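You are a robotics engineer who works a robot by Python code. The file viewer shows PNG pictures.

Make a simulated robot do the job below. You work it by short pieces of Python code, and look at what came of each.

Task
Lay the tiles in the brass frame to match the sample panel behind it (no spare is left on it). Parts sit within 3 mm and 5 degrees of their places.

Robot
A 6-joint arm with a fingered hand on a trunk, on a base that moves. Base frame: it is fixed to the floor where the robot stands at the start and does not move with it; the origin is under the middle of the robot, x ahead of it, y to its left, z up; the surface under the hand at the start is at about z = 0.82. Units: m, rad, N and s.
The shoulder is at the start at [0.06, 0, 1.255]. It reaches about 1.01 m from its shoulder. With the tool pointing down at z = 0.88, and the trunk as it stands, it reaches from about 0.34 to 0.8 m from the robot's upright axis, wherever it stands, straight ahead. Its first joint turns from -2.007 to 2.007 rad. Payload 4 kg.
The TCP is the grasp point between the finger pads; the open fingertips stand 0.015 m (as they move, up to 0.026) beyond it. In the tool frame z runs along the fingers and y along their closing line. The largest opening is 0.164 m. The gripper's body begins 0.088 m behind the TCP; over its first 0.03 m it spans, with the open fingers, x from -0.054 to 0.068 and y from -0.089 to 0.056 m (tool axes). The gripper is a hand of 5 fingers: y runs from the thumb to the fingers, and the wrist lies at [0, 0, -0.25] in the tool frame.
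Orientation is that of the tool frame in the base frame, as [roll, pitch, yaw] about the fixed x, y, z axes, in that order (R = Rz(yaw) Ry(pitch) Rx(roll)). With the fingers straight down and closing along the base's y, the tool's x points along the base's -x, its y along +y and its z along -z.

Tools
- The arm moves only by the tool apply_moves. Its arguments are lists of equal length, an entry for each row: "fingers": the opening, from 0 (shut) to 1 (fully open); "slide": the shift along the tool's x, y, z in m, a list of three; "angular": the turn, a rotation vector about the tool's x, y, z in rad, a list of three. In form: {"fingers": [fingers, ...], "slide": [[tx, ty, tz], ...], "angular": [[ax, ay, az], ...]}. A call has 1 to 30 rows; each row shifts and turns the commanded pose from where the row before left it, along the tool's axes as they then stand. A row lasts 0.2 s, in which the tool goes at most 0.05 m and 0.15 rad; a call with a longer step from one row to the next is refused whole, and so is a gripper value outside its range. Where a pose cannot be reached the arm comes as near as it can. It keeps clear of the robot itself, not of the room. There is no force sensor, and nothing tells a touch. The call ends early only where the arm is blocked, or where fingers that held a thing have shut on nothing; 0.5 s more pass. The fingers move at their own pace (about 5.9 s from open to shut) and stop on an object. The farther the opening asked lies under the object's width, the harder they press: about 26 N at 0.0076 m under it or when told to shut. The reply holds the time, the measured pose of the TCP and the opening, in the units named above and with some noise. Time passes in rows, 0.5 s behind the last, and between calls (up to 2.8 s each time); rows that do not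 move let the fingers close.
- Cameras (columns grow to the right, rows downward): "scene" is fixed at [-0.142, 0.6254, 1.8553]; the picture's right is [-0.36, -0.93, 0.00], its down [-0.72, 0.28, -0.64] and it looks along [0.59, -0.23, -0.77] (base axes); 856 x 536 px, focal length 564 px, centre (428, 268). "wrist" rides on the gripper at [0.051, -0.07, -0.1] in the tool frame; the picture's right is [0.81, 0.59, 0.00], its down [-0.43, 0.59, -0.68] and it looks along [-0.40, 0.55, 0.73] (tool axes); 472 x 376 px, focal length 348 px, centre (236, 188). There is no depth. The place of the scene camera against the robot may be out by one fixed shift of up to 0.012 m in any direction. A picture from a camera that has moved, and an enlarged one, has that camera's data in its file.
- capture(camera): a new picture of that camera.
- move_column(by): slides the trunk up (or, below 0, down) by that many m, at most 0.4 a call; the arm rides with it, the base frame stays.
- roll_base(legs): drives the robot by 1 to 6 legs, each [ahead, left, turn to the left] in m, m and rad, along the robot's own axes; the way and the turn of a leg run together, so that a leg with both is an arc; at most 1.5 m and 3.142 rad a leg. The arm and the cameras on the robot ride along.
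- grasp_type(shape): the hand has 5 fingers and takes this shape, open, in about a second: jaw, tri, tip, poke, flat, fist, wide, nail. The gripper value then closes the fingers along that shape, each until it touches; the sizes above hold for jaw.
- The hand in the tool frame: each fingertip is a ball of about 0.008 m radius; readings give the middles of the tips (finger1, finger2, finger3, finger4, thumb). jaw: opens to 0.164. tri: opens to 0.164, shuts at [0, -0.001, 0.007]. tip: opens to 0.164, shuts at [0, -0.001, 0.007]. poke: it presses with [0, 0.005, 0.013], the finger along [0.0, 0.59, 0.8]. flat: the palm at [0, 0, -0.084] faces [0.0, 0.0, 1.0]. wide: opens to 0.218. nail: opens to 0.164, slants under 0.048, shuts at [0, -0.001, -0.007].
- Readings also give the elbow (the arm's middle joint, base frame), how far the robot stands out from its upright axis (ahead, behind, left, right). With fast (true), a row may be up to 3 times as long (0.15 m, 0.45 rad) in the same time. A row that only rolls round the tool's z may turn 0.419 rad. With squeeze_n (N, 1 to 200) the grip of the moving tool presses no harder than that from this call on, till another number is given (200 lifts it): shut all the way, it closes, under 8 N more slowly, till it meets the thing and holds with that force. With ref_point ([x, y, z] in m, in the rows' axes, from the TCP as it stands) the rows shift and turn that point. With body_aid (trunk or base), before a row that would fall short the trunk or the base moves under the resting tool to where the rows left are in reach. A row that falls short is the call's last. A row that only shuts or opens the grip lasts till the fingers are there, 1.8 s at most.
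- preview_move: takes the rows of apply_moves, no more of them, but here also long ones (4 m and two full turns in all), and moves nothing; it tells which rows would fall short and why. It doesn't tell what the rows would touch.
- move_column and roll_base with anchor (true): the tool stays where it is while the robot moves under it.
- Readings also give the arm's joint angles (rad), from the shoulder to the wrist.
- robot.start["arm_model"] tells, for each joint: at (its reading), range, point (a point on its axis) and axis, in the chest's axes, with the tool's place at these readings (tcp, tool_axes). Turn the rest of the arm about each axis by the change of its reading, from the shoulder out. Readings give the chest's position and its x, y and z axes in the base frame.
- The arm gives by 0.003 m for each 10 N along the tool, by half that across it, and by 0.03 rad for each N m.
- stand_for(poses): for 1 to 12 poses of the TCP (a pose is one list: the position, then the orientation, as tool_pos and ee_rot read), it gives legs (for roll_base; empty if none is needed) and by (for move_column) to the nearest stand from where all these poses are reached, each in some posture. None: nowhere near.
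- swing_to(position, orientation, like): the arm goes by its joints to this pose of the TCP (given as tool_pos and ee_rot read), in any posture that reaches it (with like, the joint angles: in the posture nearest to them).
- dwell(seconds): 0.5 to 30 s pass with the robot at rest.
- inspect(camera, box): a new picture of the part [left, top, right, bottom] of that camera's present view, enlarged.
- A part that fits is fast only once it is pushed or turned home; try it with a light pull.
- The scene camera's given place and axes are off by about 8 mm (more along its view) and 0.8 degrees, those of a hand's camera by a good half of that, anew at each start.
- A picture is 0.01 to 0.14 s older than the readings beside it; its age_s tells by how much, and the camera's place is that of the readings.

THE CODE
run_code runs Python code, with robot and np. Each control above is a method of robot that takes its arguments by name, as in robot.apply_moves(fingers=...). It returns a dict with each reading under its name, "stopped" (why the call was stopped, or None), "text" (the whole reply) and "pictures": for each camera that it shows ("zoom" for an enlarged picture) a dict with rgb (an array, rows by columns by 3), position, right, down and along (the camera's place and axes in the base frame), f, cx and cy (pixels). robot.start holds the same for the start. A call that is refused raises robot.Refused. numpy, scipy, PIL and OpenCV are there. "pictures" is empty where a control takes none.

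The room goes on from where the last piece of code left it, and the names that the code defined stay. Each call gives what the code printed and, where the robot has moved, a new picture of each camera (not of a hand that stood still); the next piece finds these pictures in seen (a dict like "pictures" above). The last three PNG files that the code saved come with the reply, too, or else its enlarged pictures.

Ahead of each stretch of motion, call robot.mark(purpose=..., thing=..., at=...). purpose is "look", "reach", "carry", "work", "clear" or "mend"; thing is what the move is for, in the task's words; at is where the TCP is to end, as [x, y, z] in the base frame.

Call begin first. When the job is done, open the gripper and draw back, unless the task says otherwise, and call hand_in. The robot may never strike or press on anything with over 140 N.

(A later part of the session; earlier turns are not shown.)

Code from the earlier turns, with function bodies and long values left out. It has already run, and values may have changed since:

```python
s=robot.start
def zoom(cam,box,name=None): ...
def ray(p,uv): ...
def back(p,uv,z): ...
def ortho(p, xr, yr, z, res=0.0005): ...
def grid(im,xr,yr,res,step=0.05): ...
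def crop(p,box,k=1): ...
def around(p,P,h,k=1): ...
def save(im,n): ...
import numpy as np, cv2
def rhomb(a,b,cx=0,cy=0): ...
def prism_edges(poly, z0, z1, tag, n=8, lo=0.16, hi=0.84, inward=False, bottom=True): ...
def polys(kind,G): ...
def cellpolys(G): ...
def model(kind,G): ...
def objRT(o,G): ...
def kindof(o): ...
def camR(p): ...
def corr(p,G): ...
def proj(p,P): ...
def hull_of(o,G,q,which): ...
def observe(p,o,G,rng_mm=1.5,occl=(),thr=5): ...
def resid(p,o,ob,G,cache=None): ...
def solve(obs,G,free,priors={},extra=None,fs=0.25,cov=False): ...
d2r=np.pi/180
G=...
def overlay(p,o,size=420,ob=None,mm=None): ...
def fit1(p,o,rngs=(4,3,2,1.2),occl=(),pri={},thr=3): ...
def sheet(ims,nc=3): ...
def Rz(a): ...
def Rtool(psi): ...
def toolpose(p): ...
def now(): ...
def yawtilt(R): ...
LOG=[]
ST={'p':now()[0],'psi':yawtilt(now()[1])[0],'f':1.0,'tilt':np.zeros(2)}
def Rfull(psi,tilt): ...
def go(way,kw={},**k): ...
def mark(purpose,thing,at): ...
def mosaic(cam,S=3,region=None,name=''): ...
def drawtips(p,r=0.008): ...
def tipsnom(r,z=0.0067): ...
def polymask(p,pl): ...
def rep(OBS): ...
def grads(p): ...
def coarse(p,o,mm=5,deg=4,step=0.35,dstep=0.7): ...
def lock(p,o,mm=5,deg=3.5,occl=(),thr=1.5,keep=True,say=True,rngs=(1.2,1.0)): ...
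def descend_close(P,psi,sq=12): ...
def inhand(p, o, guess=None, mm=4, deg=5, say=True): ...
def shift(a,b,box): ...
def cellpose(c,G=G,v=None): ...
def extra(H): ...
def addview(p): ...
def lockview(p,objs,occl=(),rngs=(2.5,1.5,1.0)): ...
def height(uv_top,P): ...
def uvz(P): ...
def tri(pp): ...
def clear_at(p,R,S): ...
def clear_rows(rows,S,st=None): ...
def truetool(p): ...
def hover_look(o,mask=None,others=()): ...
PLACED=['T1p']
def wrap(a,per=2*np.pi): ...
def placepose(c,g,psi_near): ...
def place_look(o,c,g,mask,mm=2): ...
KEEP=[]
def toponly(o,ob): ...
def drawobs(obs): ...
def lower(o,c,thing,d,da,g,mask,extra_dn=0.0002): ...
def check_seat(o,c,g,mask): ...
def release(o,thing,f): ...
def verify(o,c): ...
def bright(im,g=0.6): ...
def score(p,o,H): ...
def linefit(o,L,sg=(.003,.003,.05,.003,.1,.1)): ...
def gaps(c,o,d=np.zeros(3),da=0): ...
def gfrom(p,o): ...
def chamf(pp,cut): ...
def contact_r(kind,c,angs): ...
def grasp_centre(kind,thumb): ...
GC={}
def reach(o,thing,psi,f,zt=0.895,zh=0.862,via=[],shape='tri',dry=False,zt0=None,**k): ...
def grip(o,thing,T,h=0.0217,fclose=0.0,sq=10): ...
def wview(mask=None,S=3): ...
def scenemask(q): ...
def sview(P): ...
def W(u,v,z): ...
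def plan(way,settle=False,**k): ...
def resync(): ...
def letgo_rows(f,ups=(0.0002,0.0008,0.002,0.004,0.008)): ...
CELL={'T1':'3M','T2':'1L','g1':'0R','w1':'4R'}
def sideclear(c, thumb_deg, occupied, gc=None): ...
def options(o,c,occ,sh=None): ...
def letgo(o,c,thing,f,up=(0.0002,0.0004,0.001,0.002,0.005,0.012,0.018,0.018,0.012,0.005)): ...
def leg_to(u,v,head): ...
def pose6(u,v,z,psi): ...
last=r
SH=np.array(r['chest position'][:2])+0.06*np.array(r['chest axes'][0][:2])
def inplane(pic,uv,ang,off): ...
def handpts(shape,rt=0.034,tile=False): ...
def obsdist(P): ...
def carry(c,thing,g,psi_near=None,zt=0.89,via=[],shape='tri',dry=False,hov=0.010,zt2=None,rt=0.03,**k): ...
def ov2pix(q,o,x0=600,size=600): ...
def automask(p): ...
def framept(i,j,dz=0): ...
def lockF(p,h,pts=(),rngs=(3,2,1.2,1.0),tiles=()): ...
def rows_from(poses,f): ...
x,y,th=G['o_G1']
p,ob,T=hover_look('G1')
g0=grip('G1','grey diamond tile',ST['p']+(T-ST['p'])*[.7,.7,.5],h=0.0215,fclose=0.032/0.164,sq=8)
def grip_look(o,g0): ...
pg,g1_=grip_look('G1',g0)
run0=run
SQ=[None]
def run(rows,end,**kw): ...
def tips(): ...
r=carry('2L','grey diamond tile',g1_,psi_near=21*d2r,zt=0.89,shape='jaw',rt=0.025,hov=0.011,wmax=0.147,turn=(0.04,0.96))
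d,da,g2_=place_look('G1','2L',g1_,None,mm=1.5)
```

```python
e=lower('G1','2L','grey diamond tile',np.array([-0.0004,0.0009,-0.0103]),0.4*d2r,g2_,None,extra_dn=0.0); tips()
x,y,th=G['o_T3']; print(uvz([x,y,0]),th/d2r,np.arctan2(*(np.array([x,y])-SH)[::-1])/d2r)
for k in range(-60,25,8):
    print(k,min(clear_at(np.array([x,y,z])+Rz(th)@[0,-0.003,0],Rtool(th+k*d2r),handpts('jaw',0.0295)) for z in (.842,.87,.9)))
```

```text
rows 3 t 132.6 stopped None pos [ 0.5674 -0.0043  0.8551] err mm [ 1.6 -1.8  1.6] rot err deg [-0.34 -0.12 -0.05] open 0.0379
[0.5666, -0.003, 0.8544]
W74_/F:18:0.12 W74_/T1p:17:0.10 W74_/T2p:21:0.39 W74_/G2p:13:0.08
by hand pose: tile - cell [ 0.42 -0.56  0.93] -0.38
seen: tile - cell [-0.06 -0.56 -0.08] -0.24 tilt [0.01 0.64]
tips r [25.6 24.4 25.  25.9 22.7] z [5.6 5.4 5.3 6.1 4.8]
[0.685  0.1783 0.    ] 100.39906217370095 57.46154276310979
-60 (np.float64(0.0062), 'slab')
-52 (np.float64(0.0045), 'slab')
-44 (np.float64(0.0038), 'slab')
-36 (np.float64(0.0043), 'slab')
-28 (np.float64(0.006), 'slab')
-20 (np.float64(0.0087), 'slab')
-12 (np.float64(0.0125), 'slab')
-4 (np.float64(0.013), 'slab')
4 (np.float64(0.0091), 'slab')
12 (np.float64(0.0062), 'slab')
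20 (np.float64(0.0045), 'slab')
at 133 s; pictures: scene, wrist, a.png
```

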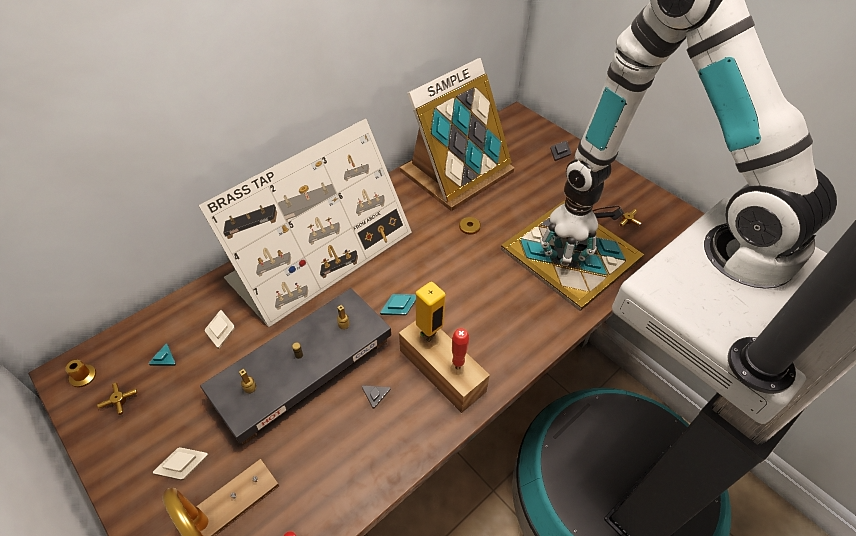

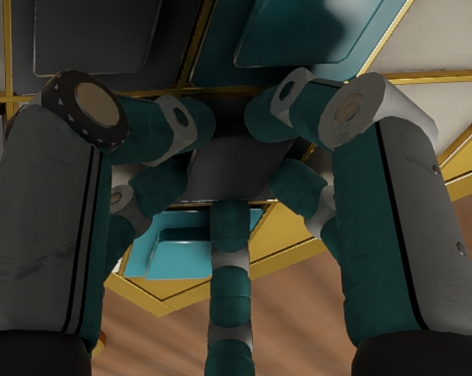

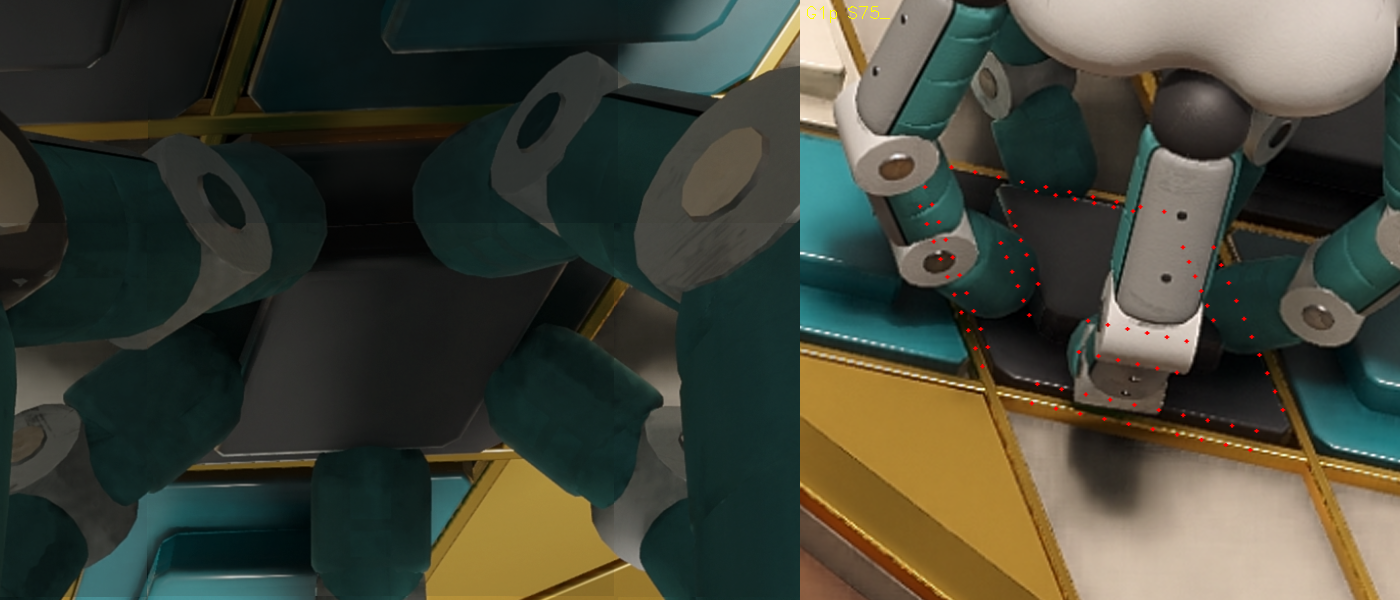

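```python
def letgo_reach(o,c,thing,f0,o2,thing2,psi,f,zt=0.90,zt0=0.90,zh=0.864,via=[],**k):
    # open, rise and travel in one flowing call
    mark('clear',thing,ST['p']+[0,0,0.04]); run(*letgo_rows(f0,(0,))); PLACED.append(o+'p'); CELL[o]=c; tips(); resync()
    return reach(o2,thing2,psi,f,shape='jaw',zt=zt,zt0=zt0,zh=zh,via=via,settle=True,**k)
GC['T3']=np.array([0,-0.003])
r=letgo_reach('G1','2L','grey diamond tile',0.043/0.164,'T3','teal diamond tile',th,0.043/0.164,zt=0.905,via=[W(.685,0.04,0.91)],turn=(0.06,0.8),rad=0.05)
p,ob,T=hover_look('T3'); KEEP.append((ob,['v_'+p['name']]))
save(np.hstack([bright(overlay(p,'T3',600,ob[0][2]),.7),verify('G1','2L')]),'a.png')
```

```text
rows 1 t 133.7 stopped None pos [ 0.5674 -0.0044  0.8553] err mm [ 1.6 -1.9  1.8] rot err deg [-0.34 -0.12 -0.05] open 0.0418
tips r [26.7 25.9 26.5 29.6 26.3] z [5.4 5.8 6.  5.3 5.4]
clearance (np.float64(0.0176), 'slab', 19) 20 at grasp (np.float64(0.0109), 'slab') every row is in reach
rows 20 t 138.1 stopped None pos [0.5778 0.4121 0.8626] err mm [-2.   1.4 -1.4] rot err deg [-0.35 -0.02 -0.1 ] open 0.0437
W76_ T3 41 0.084 shift [-0.77  0.35 -0.16]
W76_/T3:40:0.09
true tool [0.5785 0.4118 0.8626] minus cmd mm [-1.3  1.  -1.4] read-cmd [-1.4  1.7 -0.3]
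laid G1 2L [ 0.94 -0.21] -0.3 0.19
at 138 s; pictures: scene, wrist, a.png
```

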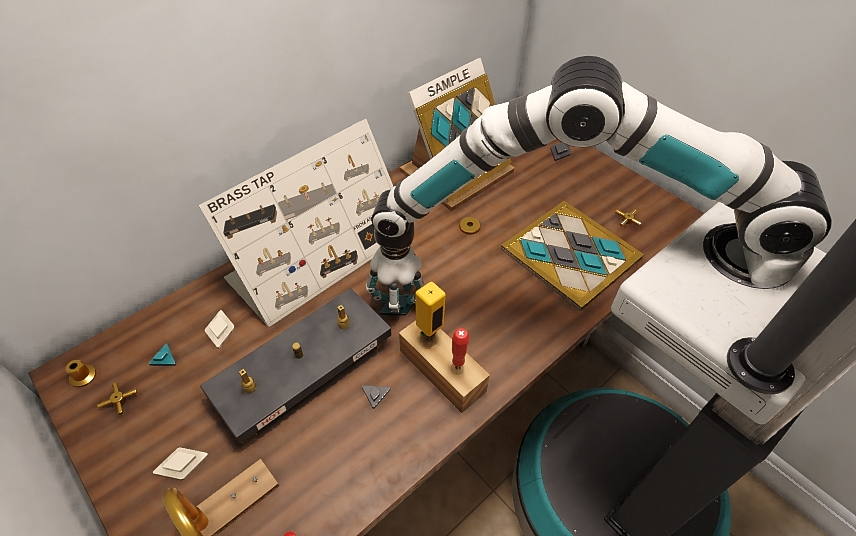

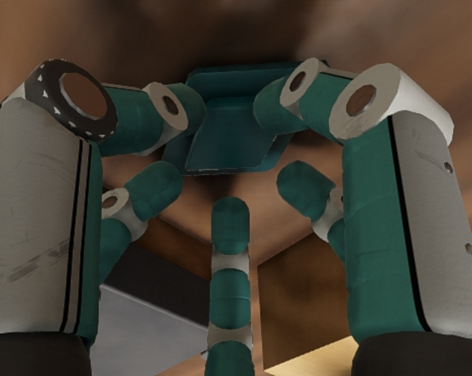

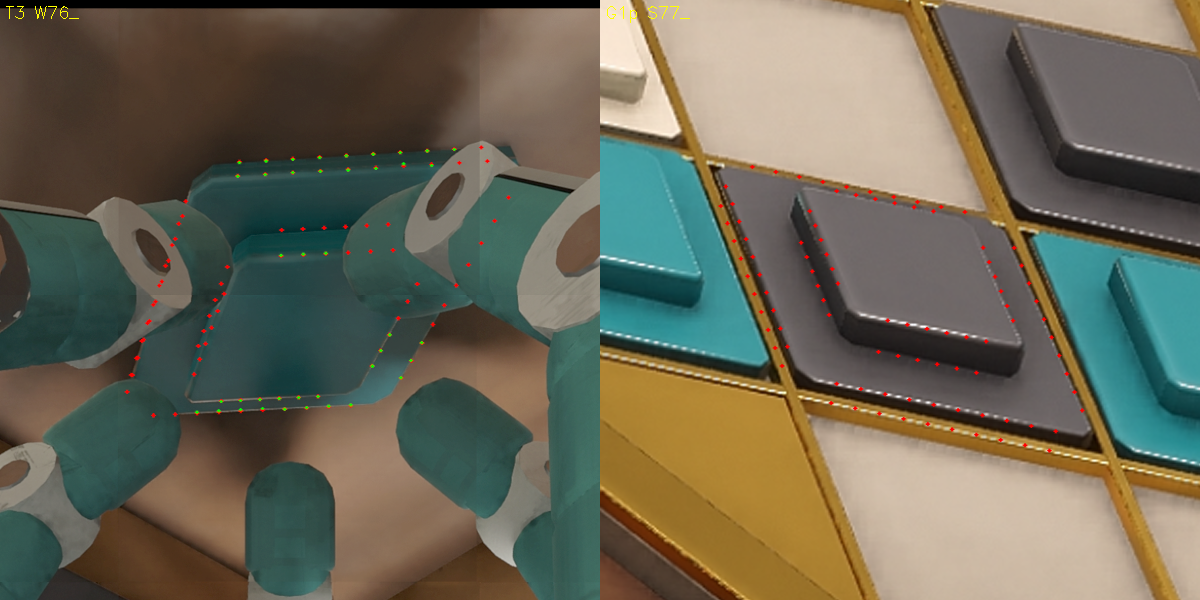

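```python
GC['T3']=np.array([0,-0.0030])
g0=grip('T3','teal diamond tile',ST['p']+(T-ST['p'])*[.8,.8,.5],h=0.0214,fclose=0.032/0.164,sq=8)
pg,g1_=grip_look('T3',g0)
```

```text
rows 5 t 140.4 stopped None pos [0.5797 0.412  0.8405] err mm [-0.1  1.2 -1.4] rot err deg [-0.13  0.08 -0.13] open 0.038
tips r [24.7 25.1 24.6 25.3 22.2] z [5.4 4.9 4.9 4.4 5. ] [0.5798, 0.4123, 0.8414]
in hand T3 23 0.1 T mm [ 0.31  2.87 21.7 ] rot [-0.24  0.11  0.2 ] world [ 0.5769  0.4111  1.7535  0.8188 -0.0024  0.004 ]
[[-23.0, -11.4, 16.2], [-15.1, 16.9, 16.8], [14.8, 16.9, 16.9], [24.1, -11.2, 17.3], [0.4, -25.1, 16.6]]
at 140 s; pictures: scene, wrist, a.png
```

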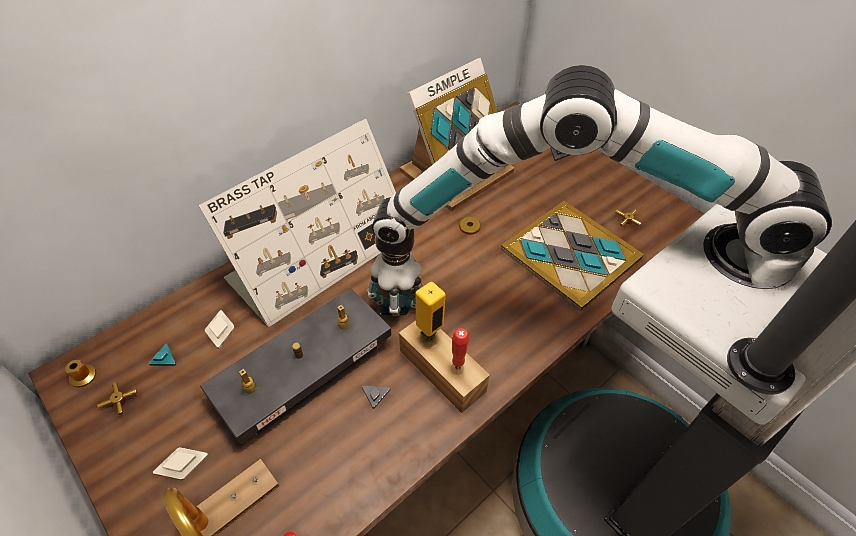

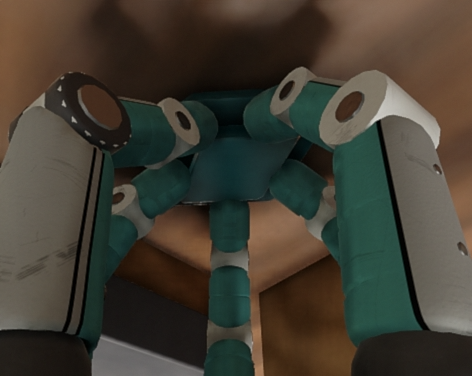

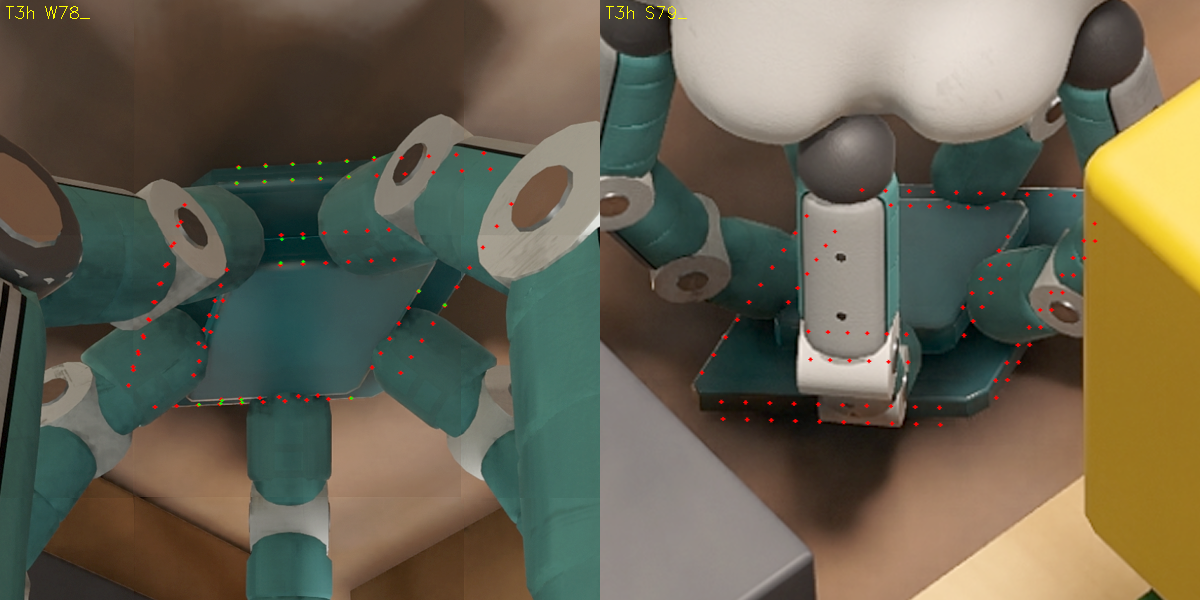

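```python
SQ[0]=4.5
r=carry('1M','teal diamond tile',g1_,psi_near=21*d2r,zt=0.878,zt2=0.895,via=[W(.68,0.05,0.895)],shape='jaw',rt=0.025,hov=0.0115,turn=(0.15,0.92),acc=0.011); tips()
d,da,g2_=place_look('T3','1M',g1_,None,mm=1.5); print(last['tool_pos'],ST['p'])
save(bright(drawobs(KEEP[-1][0])[:850],0.7),'b.png')
```

```text
clearance (np.float64(0.0135), 'slab', 0) 20 psi 20.829905145750995 every row is in reach
rows 20 t 144.9 stopped None pos [ 0.6302 -0.0164  0.8624] err mm [-1.2 -0.2 -2.2] rot err deg [-0.23  0.11  0.03] open 0.0372
tips r [25.9 25.1 25.4 25.8 22.2] z [6.4 6.3 5.2 5.9 5. ]
in hand T3 21 0.181 T mm [ 0.07  2.75 22.23] rot [-0.65  0.08 -0.27] world [ 0.6291 -0.0139  0.3593  0.8402 -0.0145  0.0046]
W80_/F:12:0.21
W80_/F:14:0.13 W80_/T1p:13:0.10 W80_/T2p:15:0.08 W80_/G2p:17:0.21 W80_/w2p:5:0.08 W80_/G1p:4:0.58
wrist only d [-0.22  0.26 -9.54] 0.42
S81_ T3h 30 0.111 shift [-0.66  0.54  1.21  0.21  0.4  -0.11]
W80_/T3h:22:0.18 S81_/T3h:30:0.12
both d [ 0.11  0.08 -9.32] -0.27 tilt [-0.78  0.39] tool-cmd [-0.1 -0.2 -1.4]
[0.6313, -0.0158, 0.8636] [ 0.6315 -0.0162  0.8647]
at 145 s; pictures: scene, wrist, a.png, b.png
```

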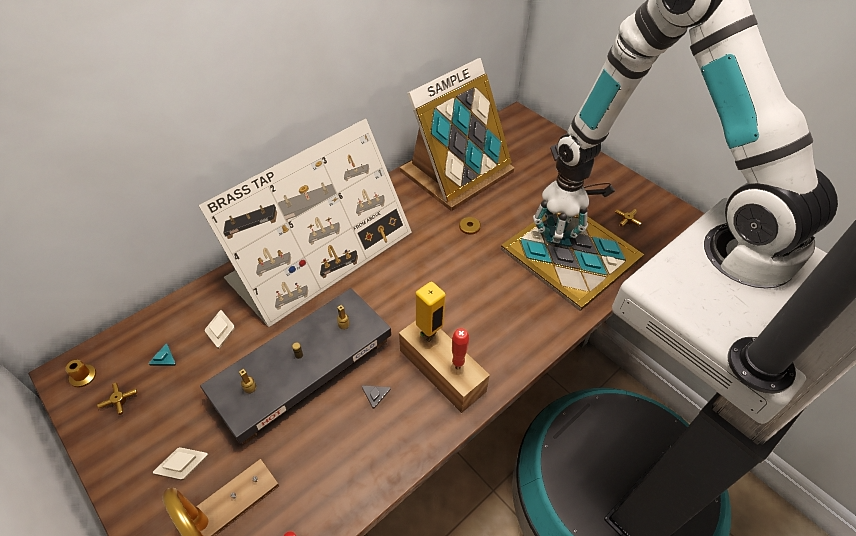

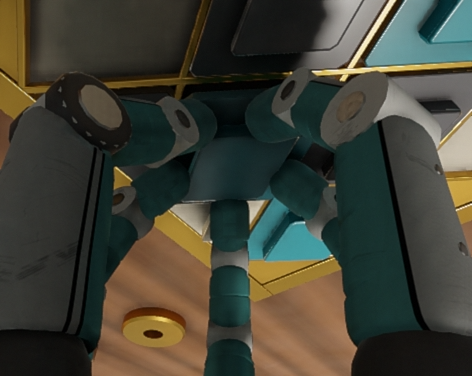

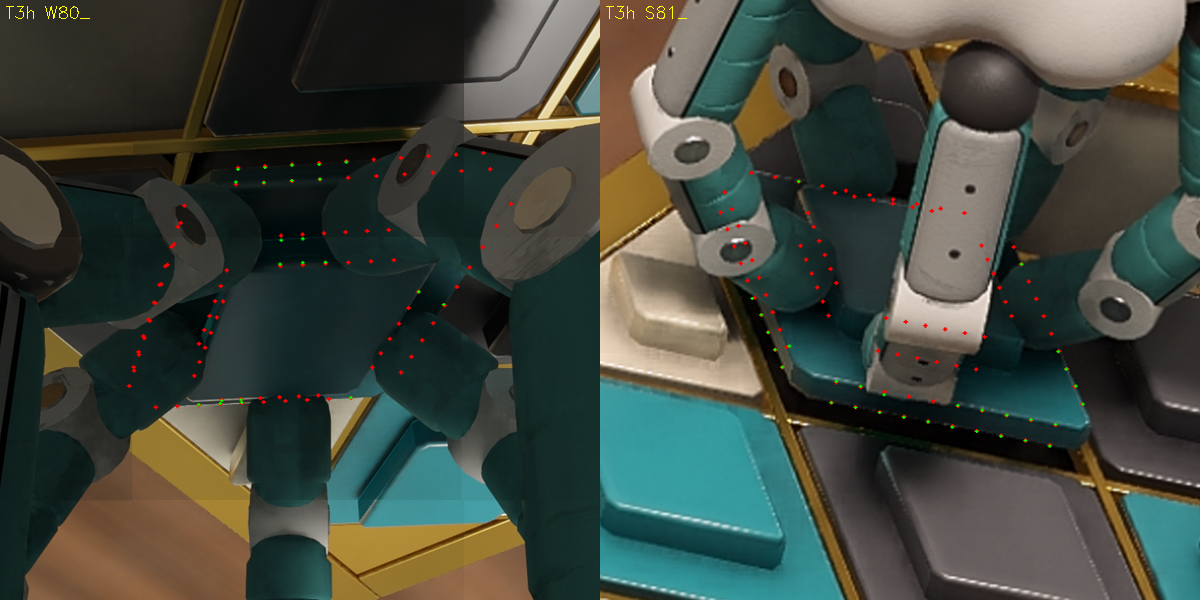

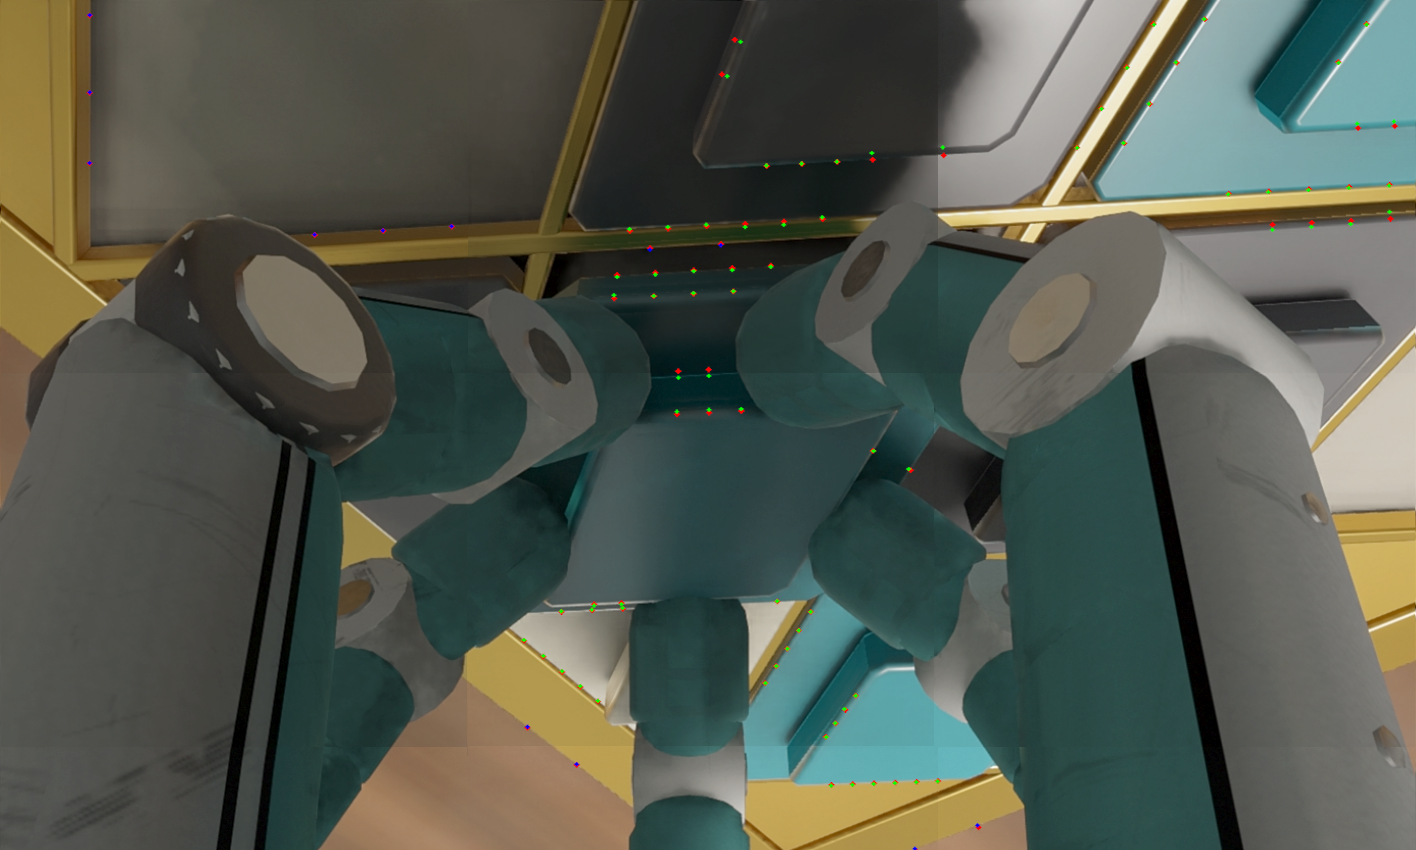

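```python
e=lower('T3','1M','teal diamond tile',np.array([0.0,0.0001,-0.0094]),-0.1*d2r,g2_,None,extra_dn=0.0); tips()
sc=corr({**s['pictures']['scene'],'cam':'scene'},G)
print('mast',uvz(back(sc,(762,363),1.16)),'trunk',uvz(back(sc,[(622,287),(724,200)],1.16)),'cam',uvz(sc['position']))
for o,k,rt in (('g2',-108,.022),('W2',-180,.0295),('W1',0,.0295)):
    x,y,th=G['o_'+o]; print(o,th/d2r+k,uvz([x,y,0]),[(j,)+tuple(map(str,min(clear_at(np.array([x,y,z]),Rtool(th+(k+j)*d2r),handpts('jaw',rt)) for z in (.842,.87,.9,.95,1.0)))) for j in (-72,0,72)])
```

```text
rows 3 t 146.0 stopped None pos [ 0.6301 -0.0164  0.856 ] err mm [-1.3 -0.3  0.7] rot err deg [-0.24  0.19  0.07] open 0.0386
[0.6321, -0.0167, 0.8552]
W82_/F:10:0.15 W82_/T1p:11:0.17 W82_/T2p:20:0.16 W82_/G2p:17:0.19 W82_/w2p:11:0.05 W82_/G1p:3:0.52
by hand pose: tile - cell [ 0.1  -0.52  1.19] -0.45
seen: tile - cell [-0.34 -1.1   0.87] -0.37 tilt [-1.25  0.31]
tips r [25.9 25.1 25.4 25.5 23.6] z [6.4 6.3 5.2 5.1 4. ]
mast [0.0731 0.0022 1.16  ] trunk [[ 0.2868  0.04    1.16  ]
 [ 0.2857 -0.2627  1.16  ]] cam [0.0848 0.6324 1.86  ]
g2 47.360448052566994 [0.5426 0.3591 0.    ] [(-72, '0.0111', 'slab'), (0, '-0.0016', 'yellow'), (72, '0.0111', 'slab')]
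W2 -89.17188626841273 [0.6703 0.7123 0.    ] [(-72, '0.0319', 'holder'), (0, '0.0319', 'holder'), (72, '0.0067', 'spout')]
W1 -10.950271044377375 [0.8909 0.5153 0.    ] [(-72, '0.0167', 'card'), (0, '0.0167', 'card'), (72, '-0.0189', 'card')]
at 146 s; pictures: scene, wrist, a.png
```

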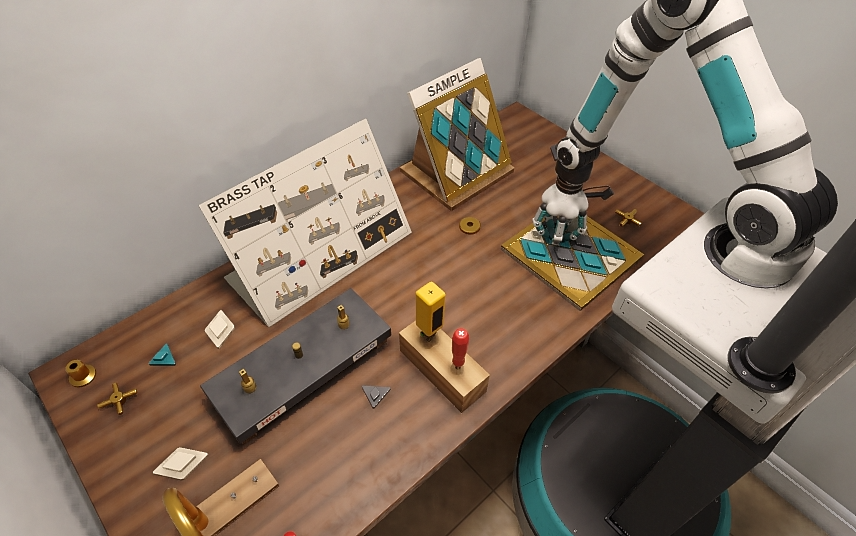

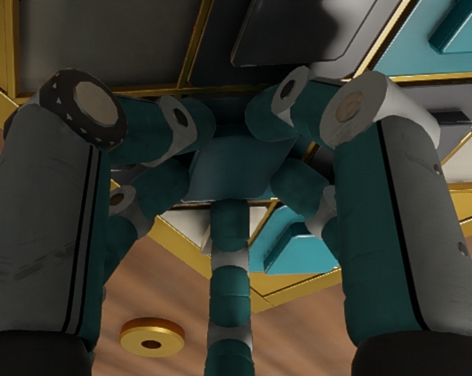

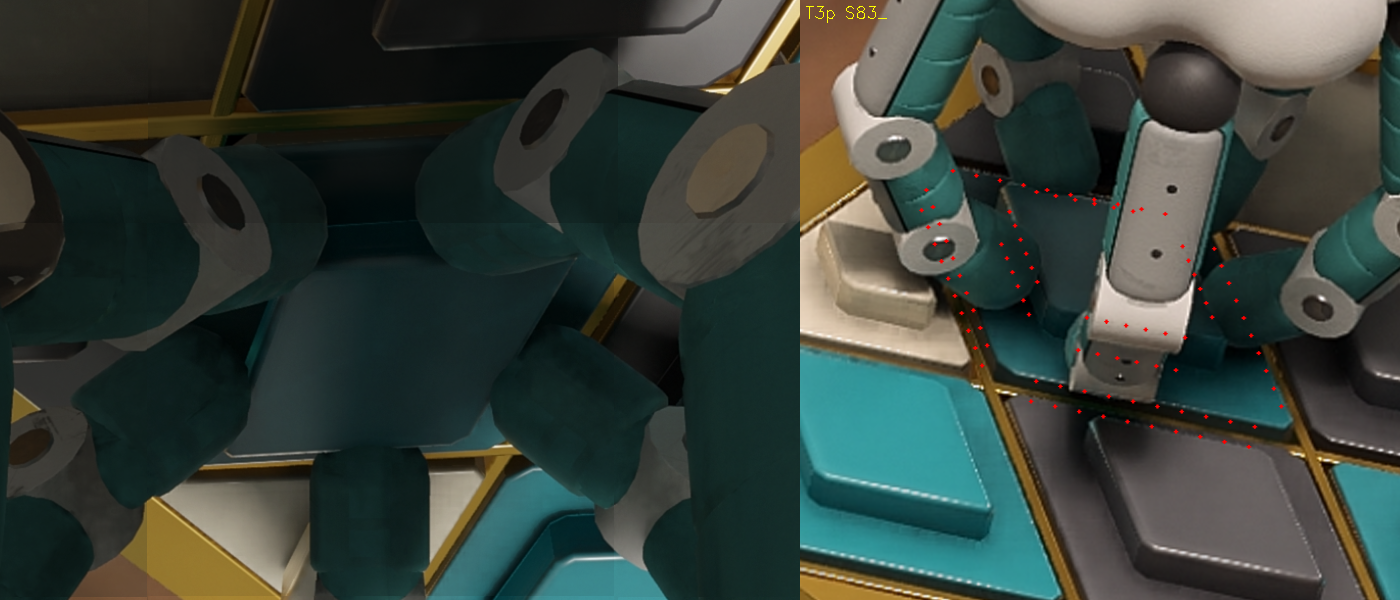

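```python
mark('clear','teal diamond tile',W(.53,-.15,1.11))
run(*letgo_rows(0.043/0.164,(0,))); PLACED.append('T3p'); CELL['T3']='1M'; tips(); resync()
x,y,th=G['o_g2']; p0=ST['p']
rows,end=plan([p0+[0,0,0.07],W(.53,-.15,1.11)],psi=th-np.pi,f=0.029/0.164,fat=0.15,turn=(0.1,1),rad=0.05)
print(robot.preview_move(**rows)['text'].split('\n')[0],clear_rows(rows,handpts('jaw',0.03)))
r=run(rows,end)
ims=[verify(o,c) for o,c in CELL.items()]
save(cv2.resize(sheet(ims),None,fx=0.6,fy=0.6),'a.png')
```

```text
rows 1 t 147.1 stopped None pos [ 0.6303 -0.0165  0.8556] err mm [-1.1 -0.4  0.3] rot err deg [-0.23  0.2   0.07] open 0.0419
tips r [27.8 27.3 26.2 26.8 24.1] z [5.9 5.3 6.7 5.8 3.8]
every row is in reach (np.float64(0.0927), 'cross', 0)
rows 11 t 149.7 stopped None pos [0.5479 0.0495 1.1091] err mm [-0.8  1.2 -0.9] rot err deg [-0.14 -0.36 -0.14] open 0.0293
laid T1 3M [0.12 0.07] -0.43 0.17
laid T2 1L [ 1.   -0.24] 0.25 0.13
laid g1 0R [0.76 0.69] 0.05 0.18
laid w1 4R [ 0.28 -1.1 ] -0.39 0.21
laid G2 2R [ 0.96 -0.25] -1.01 0.2
laid w2 0L [-0.56 -0.05] 0.04 0.07
laid T4 3R [-0.05 -0.61] -0.17 0.1
laid G1 2L [ 0.7  -0.09] 0.37 0.13
laid T3 1M [-0.38 -0.31] 0.06 0.11
at 150 s; pictures: scene, wrist, a.png
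```

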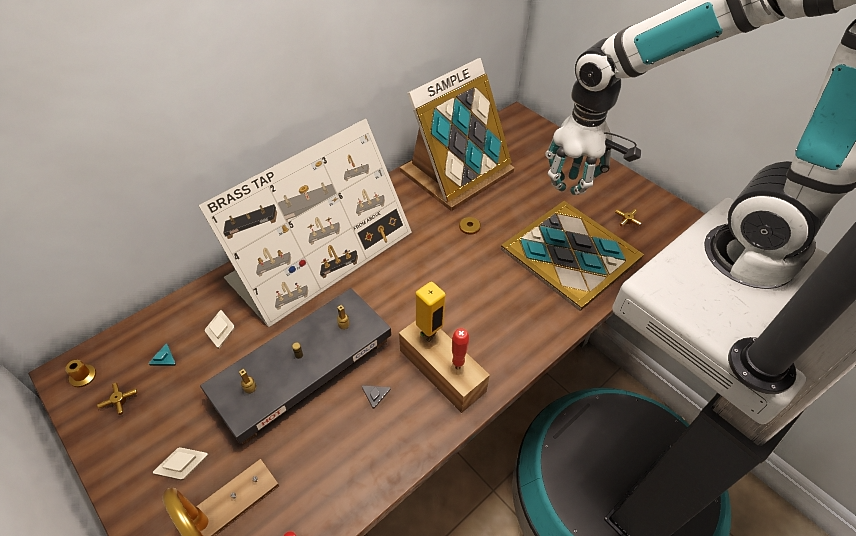

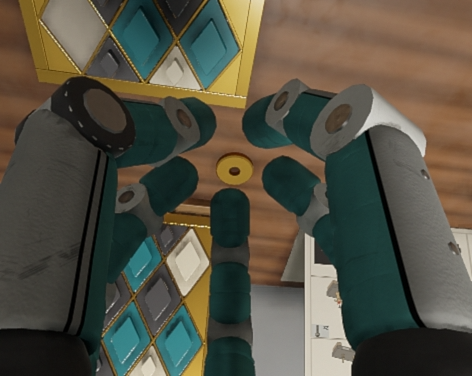

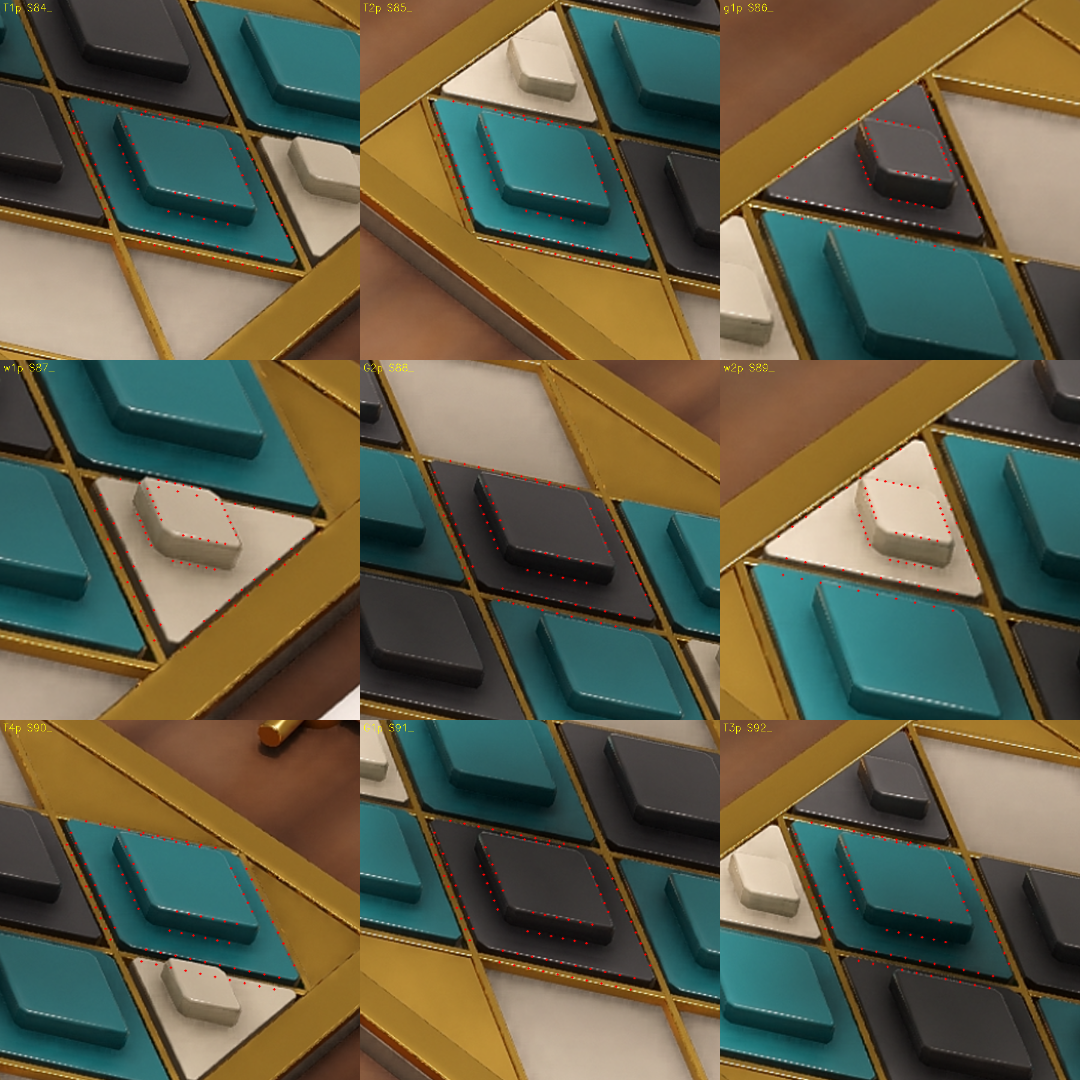

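```python
P,t_=cellpose('2R'); G['o_G2p']=np.array([P[0]+.0005,P[1]+.0001,t_+0.25*d2r])
xb,yb,hb_=last['robot x, y, heading']; D=Rz(-hb_)[:2,:2]@(np.array(W(0.162,0.27,0)[:2])-[xb,yb]); print(D)
mark('reach','grey triangle tile',[*G['o_g2'][:2],0.842])
r=robot.roll_base(legs=[[float(D[0]),float(D[1]),0.0]]); print(r['text']); last=r
pp,RR=now(); print(pp,uvz(pp),yawtilt(RR)/d2r,uvz([*r['robot x, y, heading'][:2],0]))
ST.update(p=(pp+np.array(r['tool_pos']))/2,psi=yawtilt(RR)[0]+0.1*d2r); LOG.append(({k:v for k,v in r.items() if k!='pictures'},pp,RR,dict(ST)))
SH=np.array(r['chest position'][:2])+0.06*np.array(r['chest axes'][0][:2])
print([round(np.linalg.norm(G['o_'+o][:2]-SH),3) for o in ('g2','W1','W2')],np.linalg.norm(cellpose('1R')[0][:2]-SH))
```

```text
[0.0276 0.4546]
clock: 152.6
tool_pos: [0.419, 0.4791, 1.1104]
ee_rot: [-3.14, 0.006, 2.706]
opening: 0.0293
shape: jaw
fingertips: [[0.021, -0.0067, 0.0066], [0.0127, 0.0188, 0.0066], [-0.0143, 0.018, 0.0061], [-0.0198, -0.0069, 0.0073], [-0.0003, -0.0223, 0.0052]]
joint angles: [-0.117, -0.051, 0.0, 2.381, -0.003, 0.808, -0.661]
elbow: [0.1322, 0.33, 1.6082]
trunk travel left (down, up): [-0.783, 0.207]
robot x, y, heading: [0.0587, 0.3026, 0.354]
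stands out: [0.467, 0.353, 0.308, 0.308]
chest position: [0.0581, 0.3027, 1.2553]
chest axes: [[0.9379, 0.347, -0.0006], [-0.347, 0.9379, -0.0004], [0.0004, 0.0006, 1.0]]
[0.419  0.477  1.1083] [0.5613 0.2968 1.1083] [-24.8428  -0.0692  -0.3412] [0.1625 0.2619 0.    ]
[np.float64(0.335), np.float64(0.715), np.float64(0.636)] 0.6740617920778194
at 153 s; pictures: scene, wrist
```

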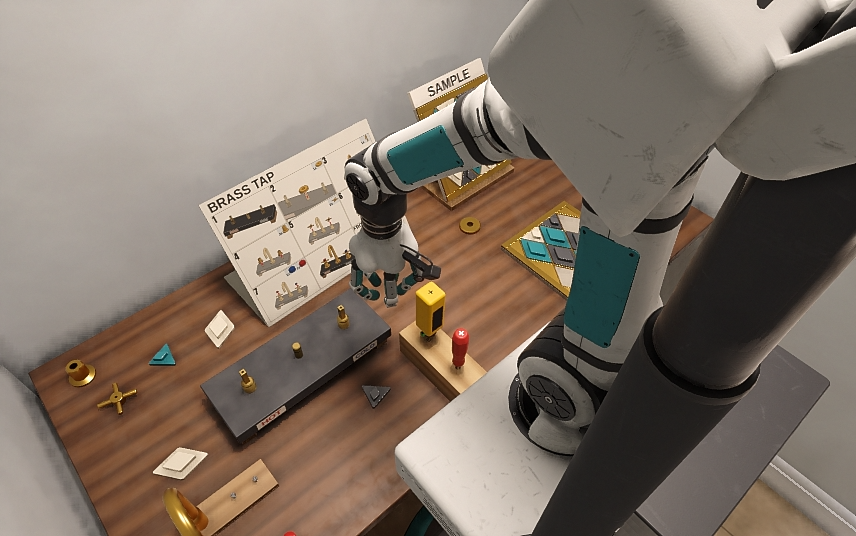

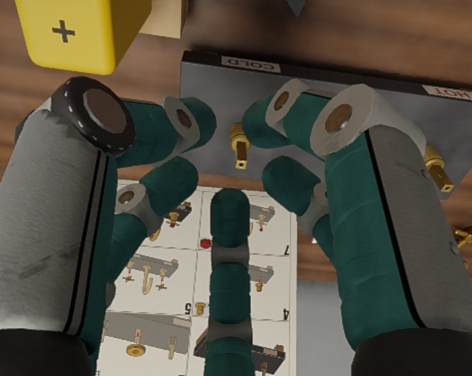

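```python
GC['g2']=np.array([0,0.0013]); x,y,th=G['o_g2']
r=reach('g2','grey triangle tile',th-np.pi,0.029/0.164,shape='jaw',zt=1.02,zh=0.864,settle=True,rad=0.06,turn=(0,0.5))
p,ob,T=hover_look('g2'); q=sview(ST['p']-[0,0,0.02])
save(np.hstack([bright(overlay(p,'g2',528,ob[0][2]),.7),drawtips(q)]),'a.png')
```

```text
clearance (np.float64(0.0194), 'slab', 11) 12 at grasp (np.float64(0.0117), 'slab') every row is in reach
rows 12 t 155.4 stopped None pos [0.38   0.5267 0.8633] err mm [ 1.1 -0.8 -0.7] rot err deg [-0.1  -0.31 -0.2 ] open 0.0296
W93_ g2 34 0.25 shift [-1.18 -0.93  1.36]
W93_/g2:34:0.39
true tool [0.381  0.527  0.8636] minus cmd mm [ 2.1 -0.4 -0.4] read-cmd [ 1.5 -0.2 -1.2]
at 155 s; pictures: scene, wrist, a.png
```

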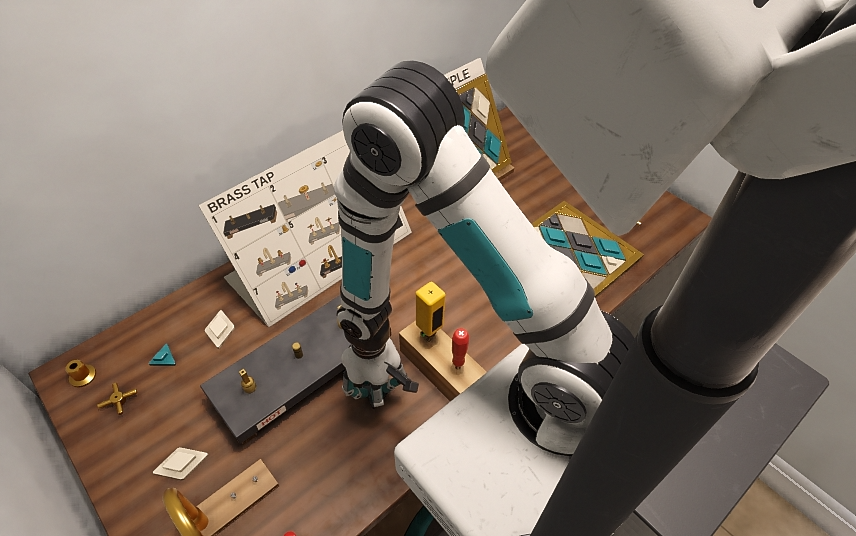

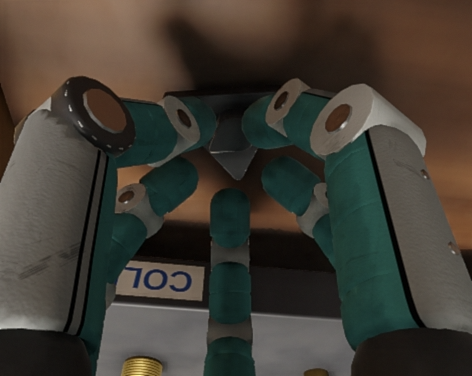

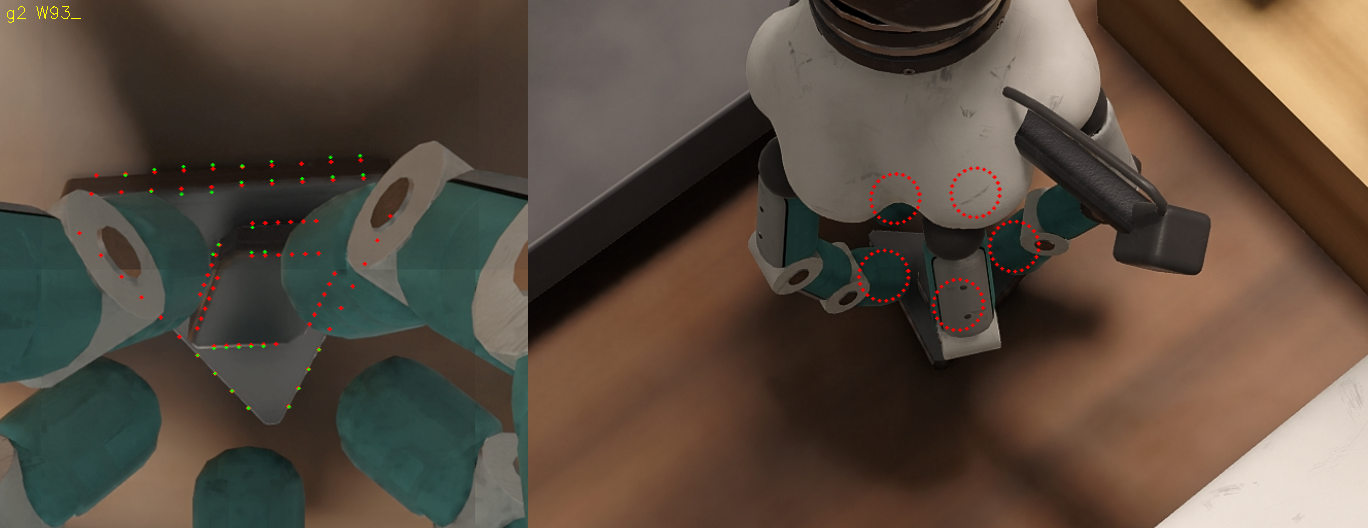

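```python
g0=grip('g2','grey triangle tile',ST['p']+(T-ST['p'])*[.8,.8,.5],h=0.0214,fclose=0.0145/0.164,sq=8)
pg,g1_=grip_look('g2',g0)
cw=crop(pg,[400,250,1000,650],2.2); save(bright(cw['rgb'],0.55),'b.png')
```

```text
rows 5 t 157.8 stopped None pos [0.3794 0.5281 0.8405] err mm [ 0.5  0.7 -1.3] rot err deg [-0.12 -0.33 -0.18] open 0.0217
tips r [18.  16.4 15.4 17.2 14.8] z [4.7 5.1 5.  5.8 4.4] [0.3798, 0.529, 0.8406]
in hand g2 3 0.003 T mm [ 0.55  0.42 21.42] rot [ -0.01  -0.   179.83] world [ 0.3792  0.5287  2.7054  0.8191 -0.0006  0.0061]
[[15.4, 8.7, 16.7], [9.0, -13.0, 16.3], [-10.4, -11.4, 16.4], [-16.8, 6.3, 15.6], [0.2, 15.2, 17.0]]
at 158 s; pictures: scene, wrist, a.png, b.png
```

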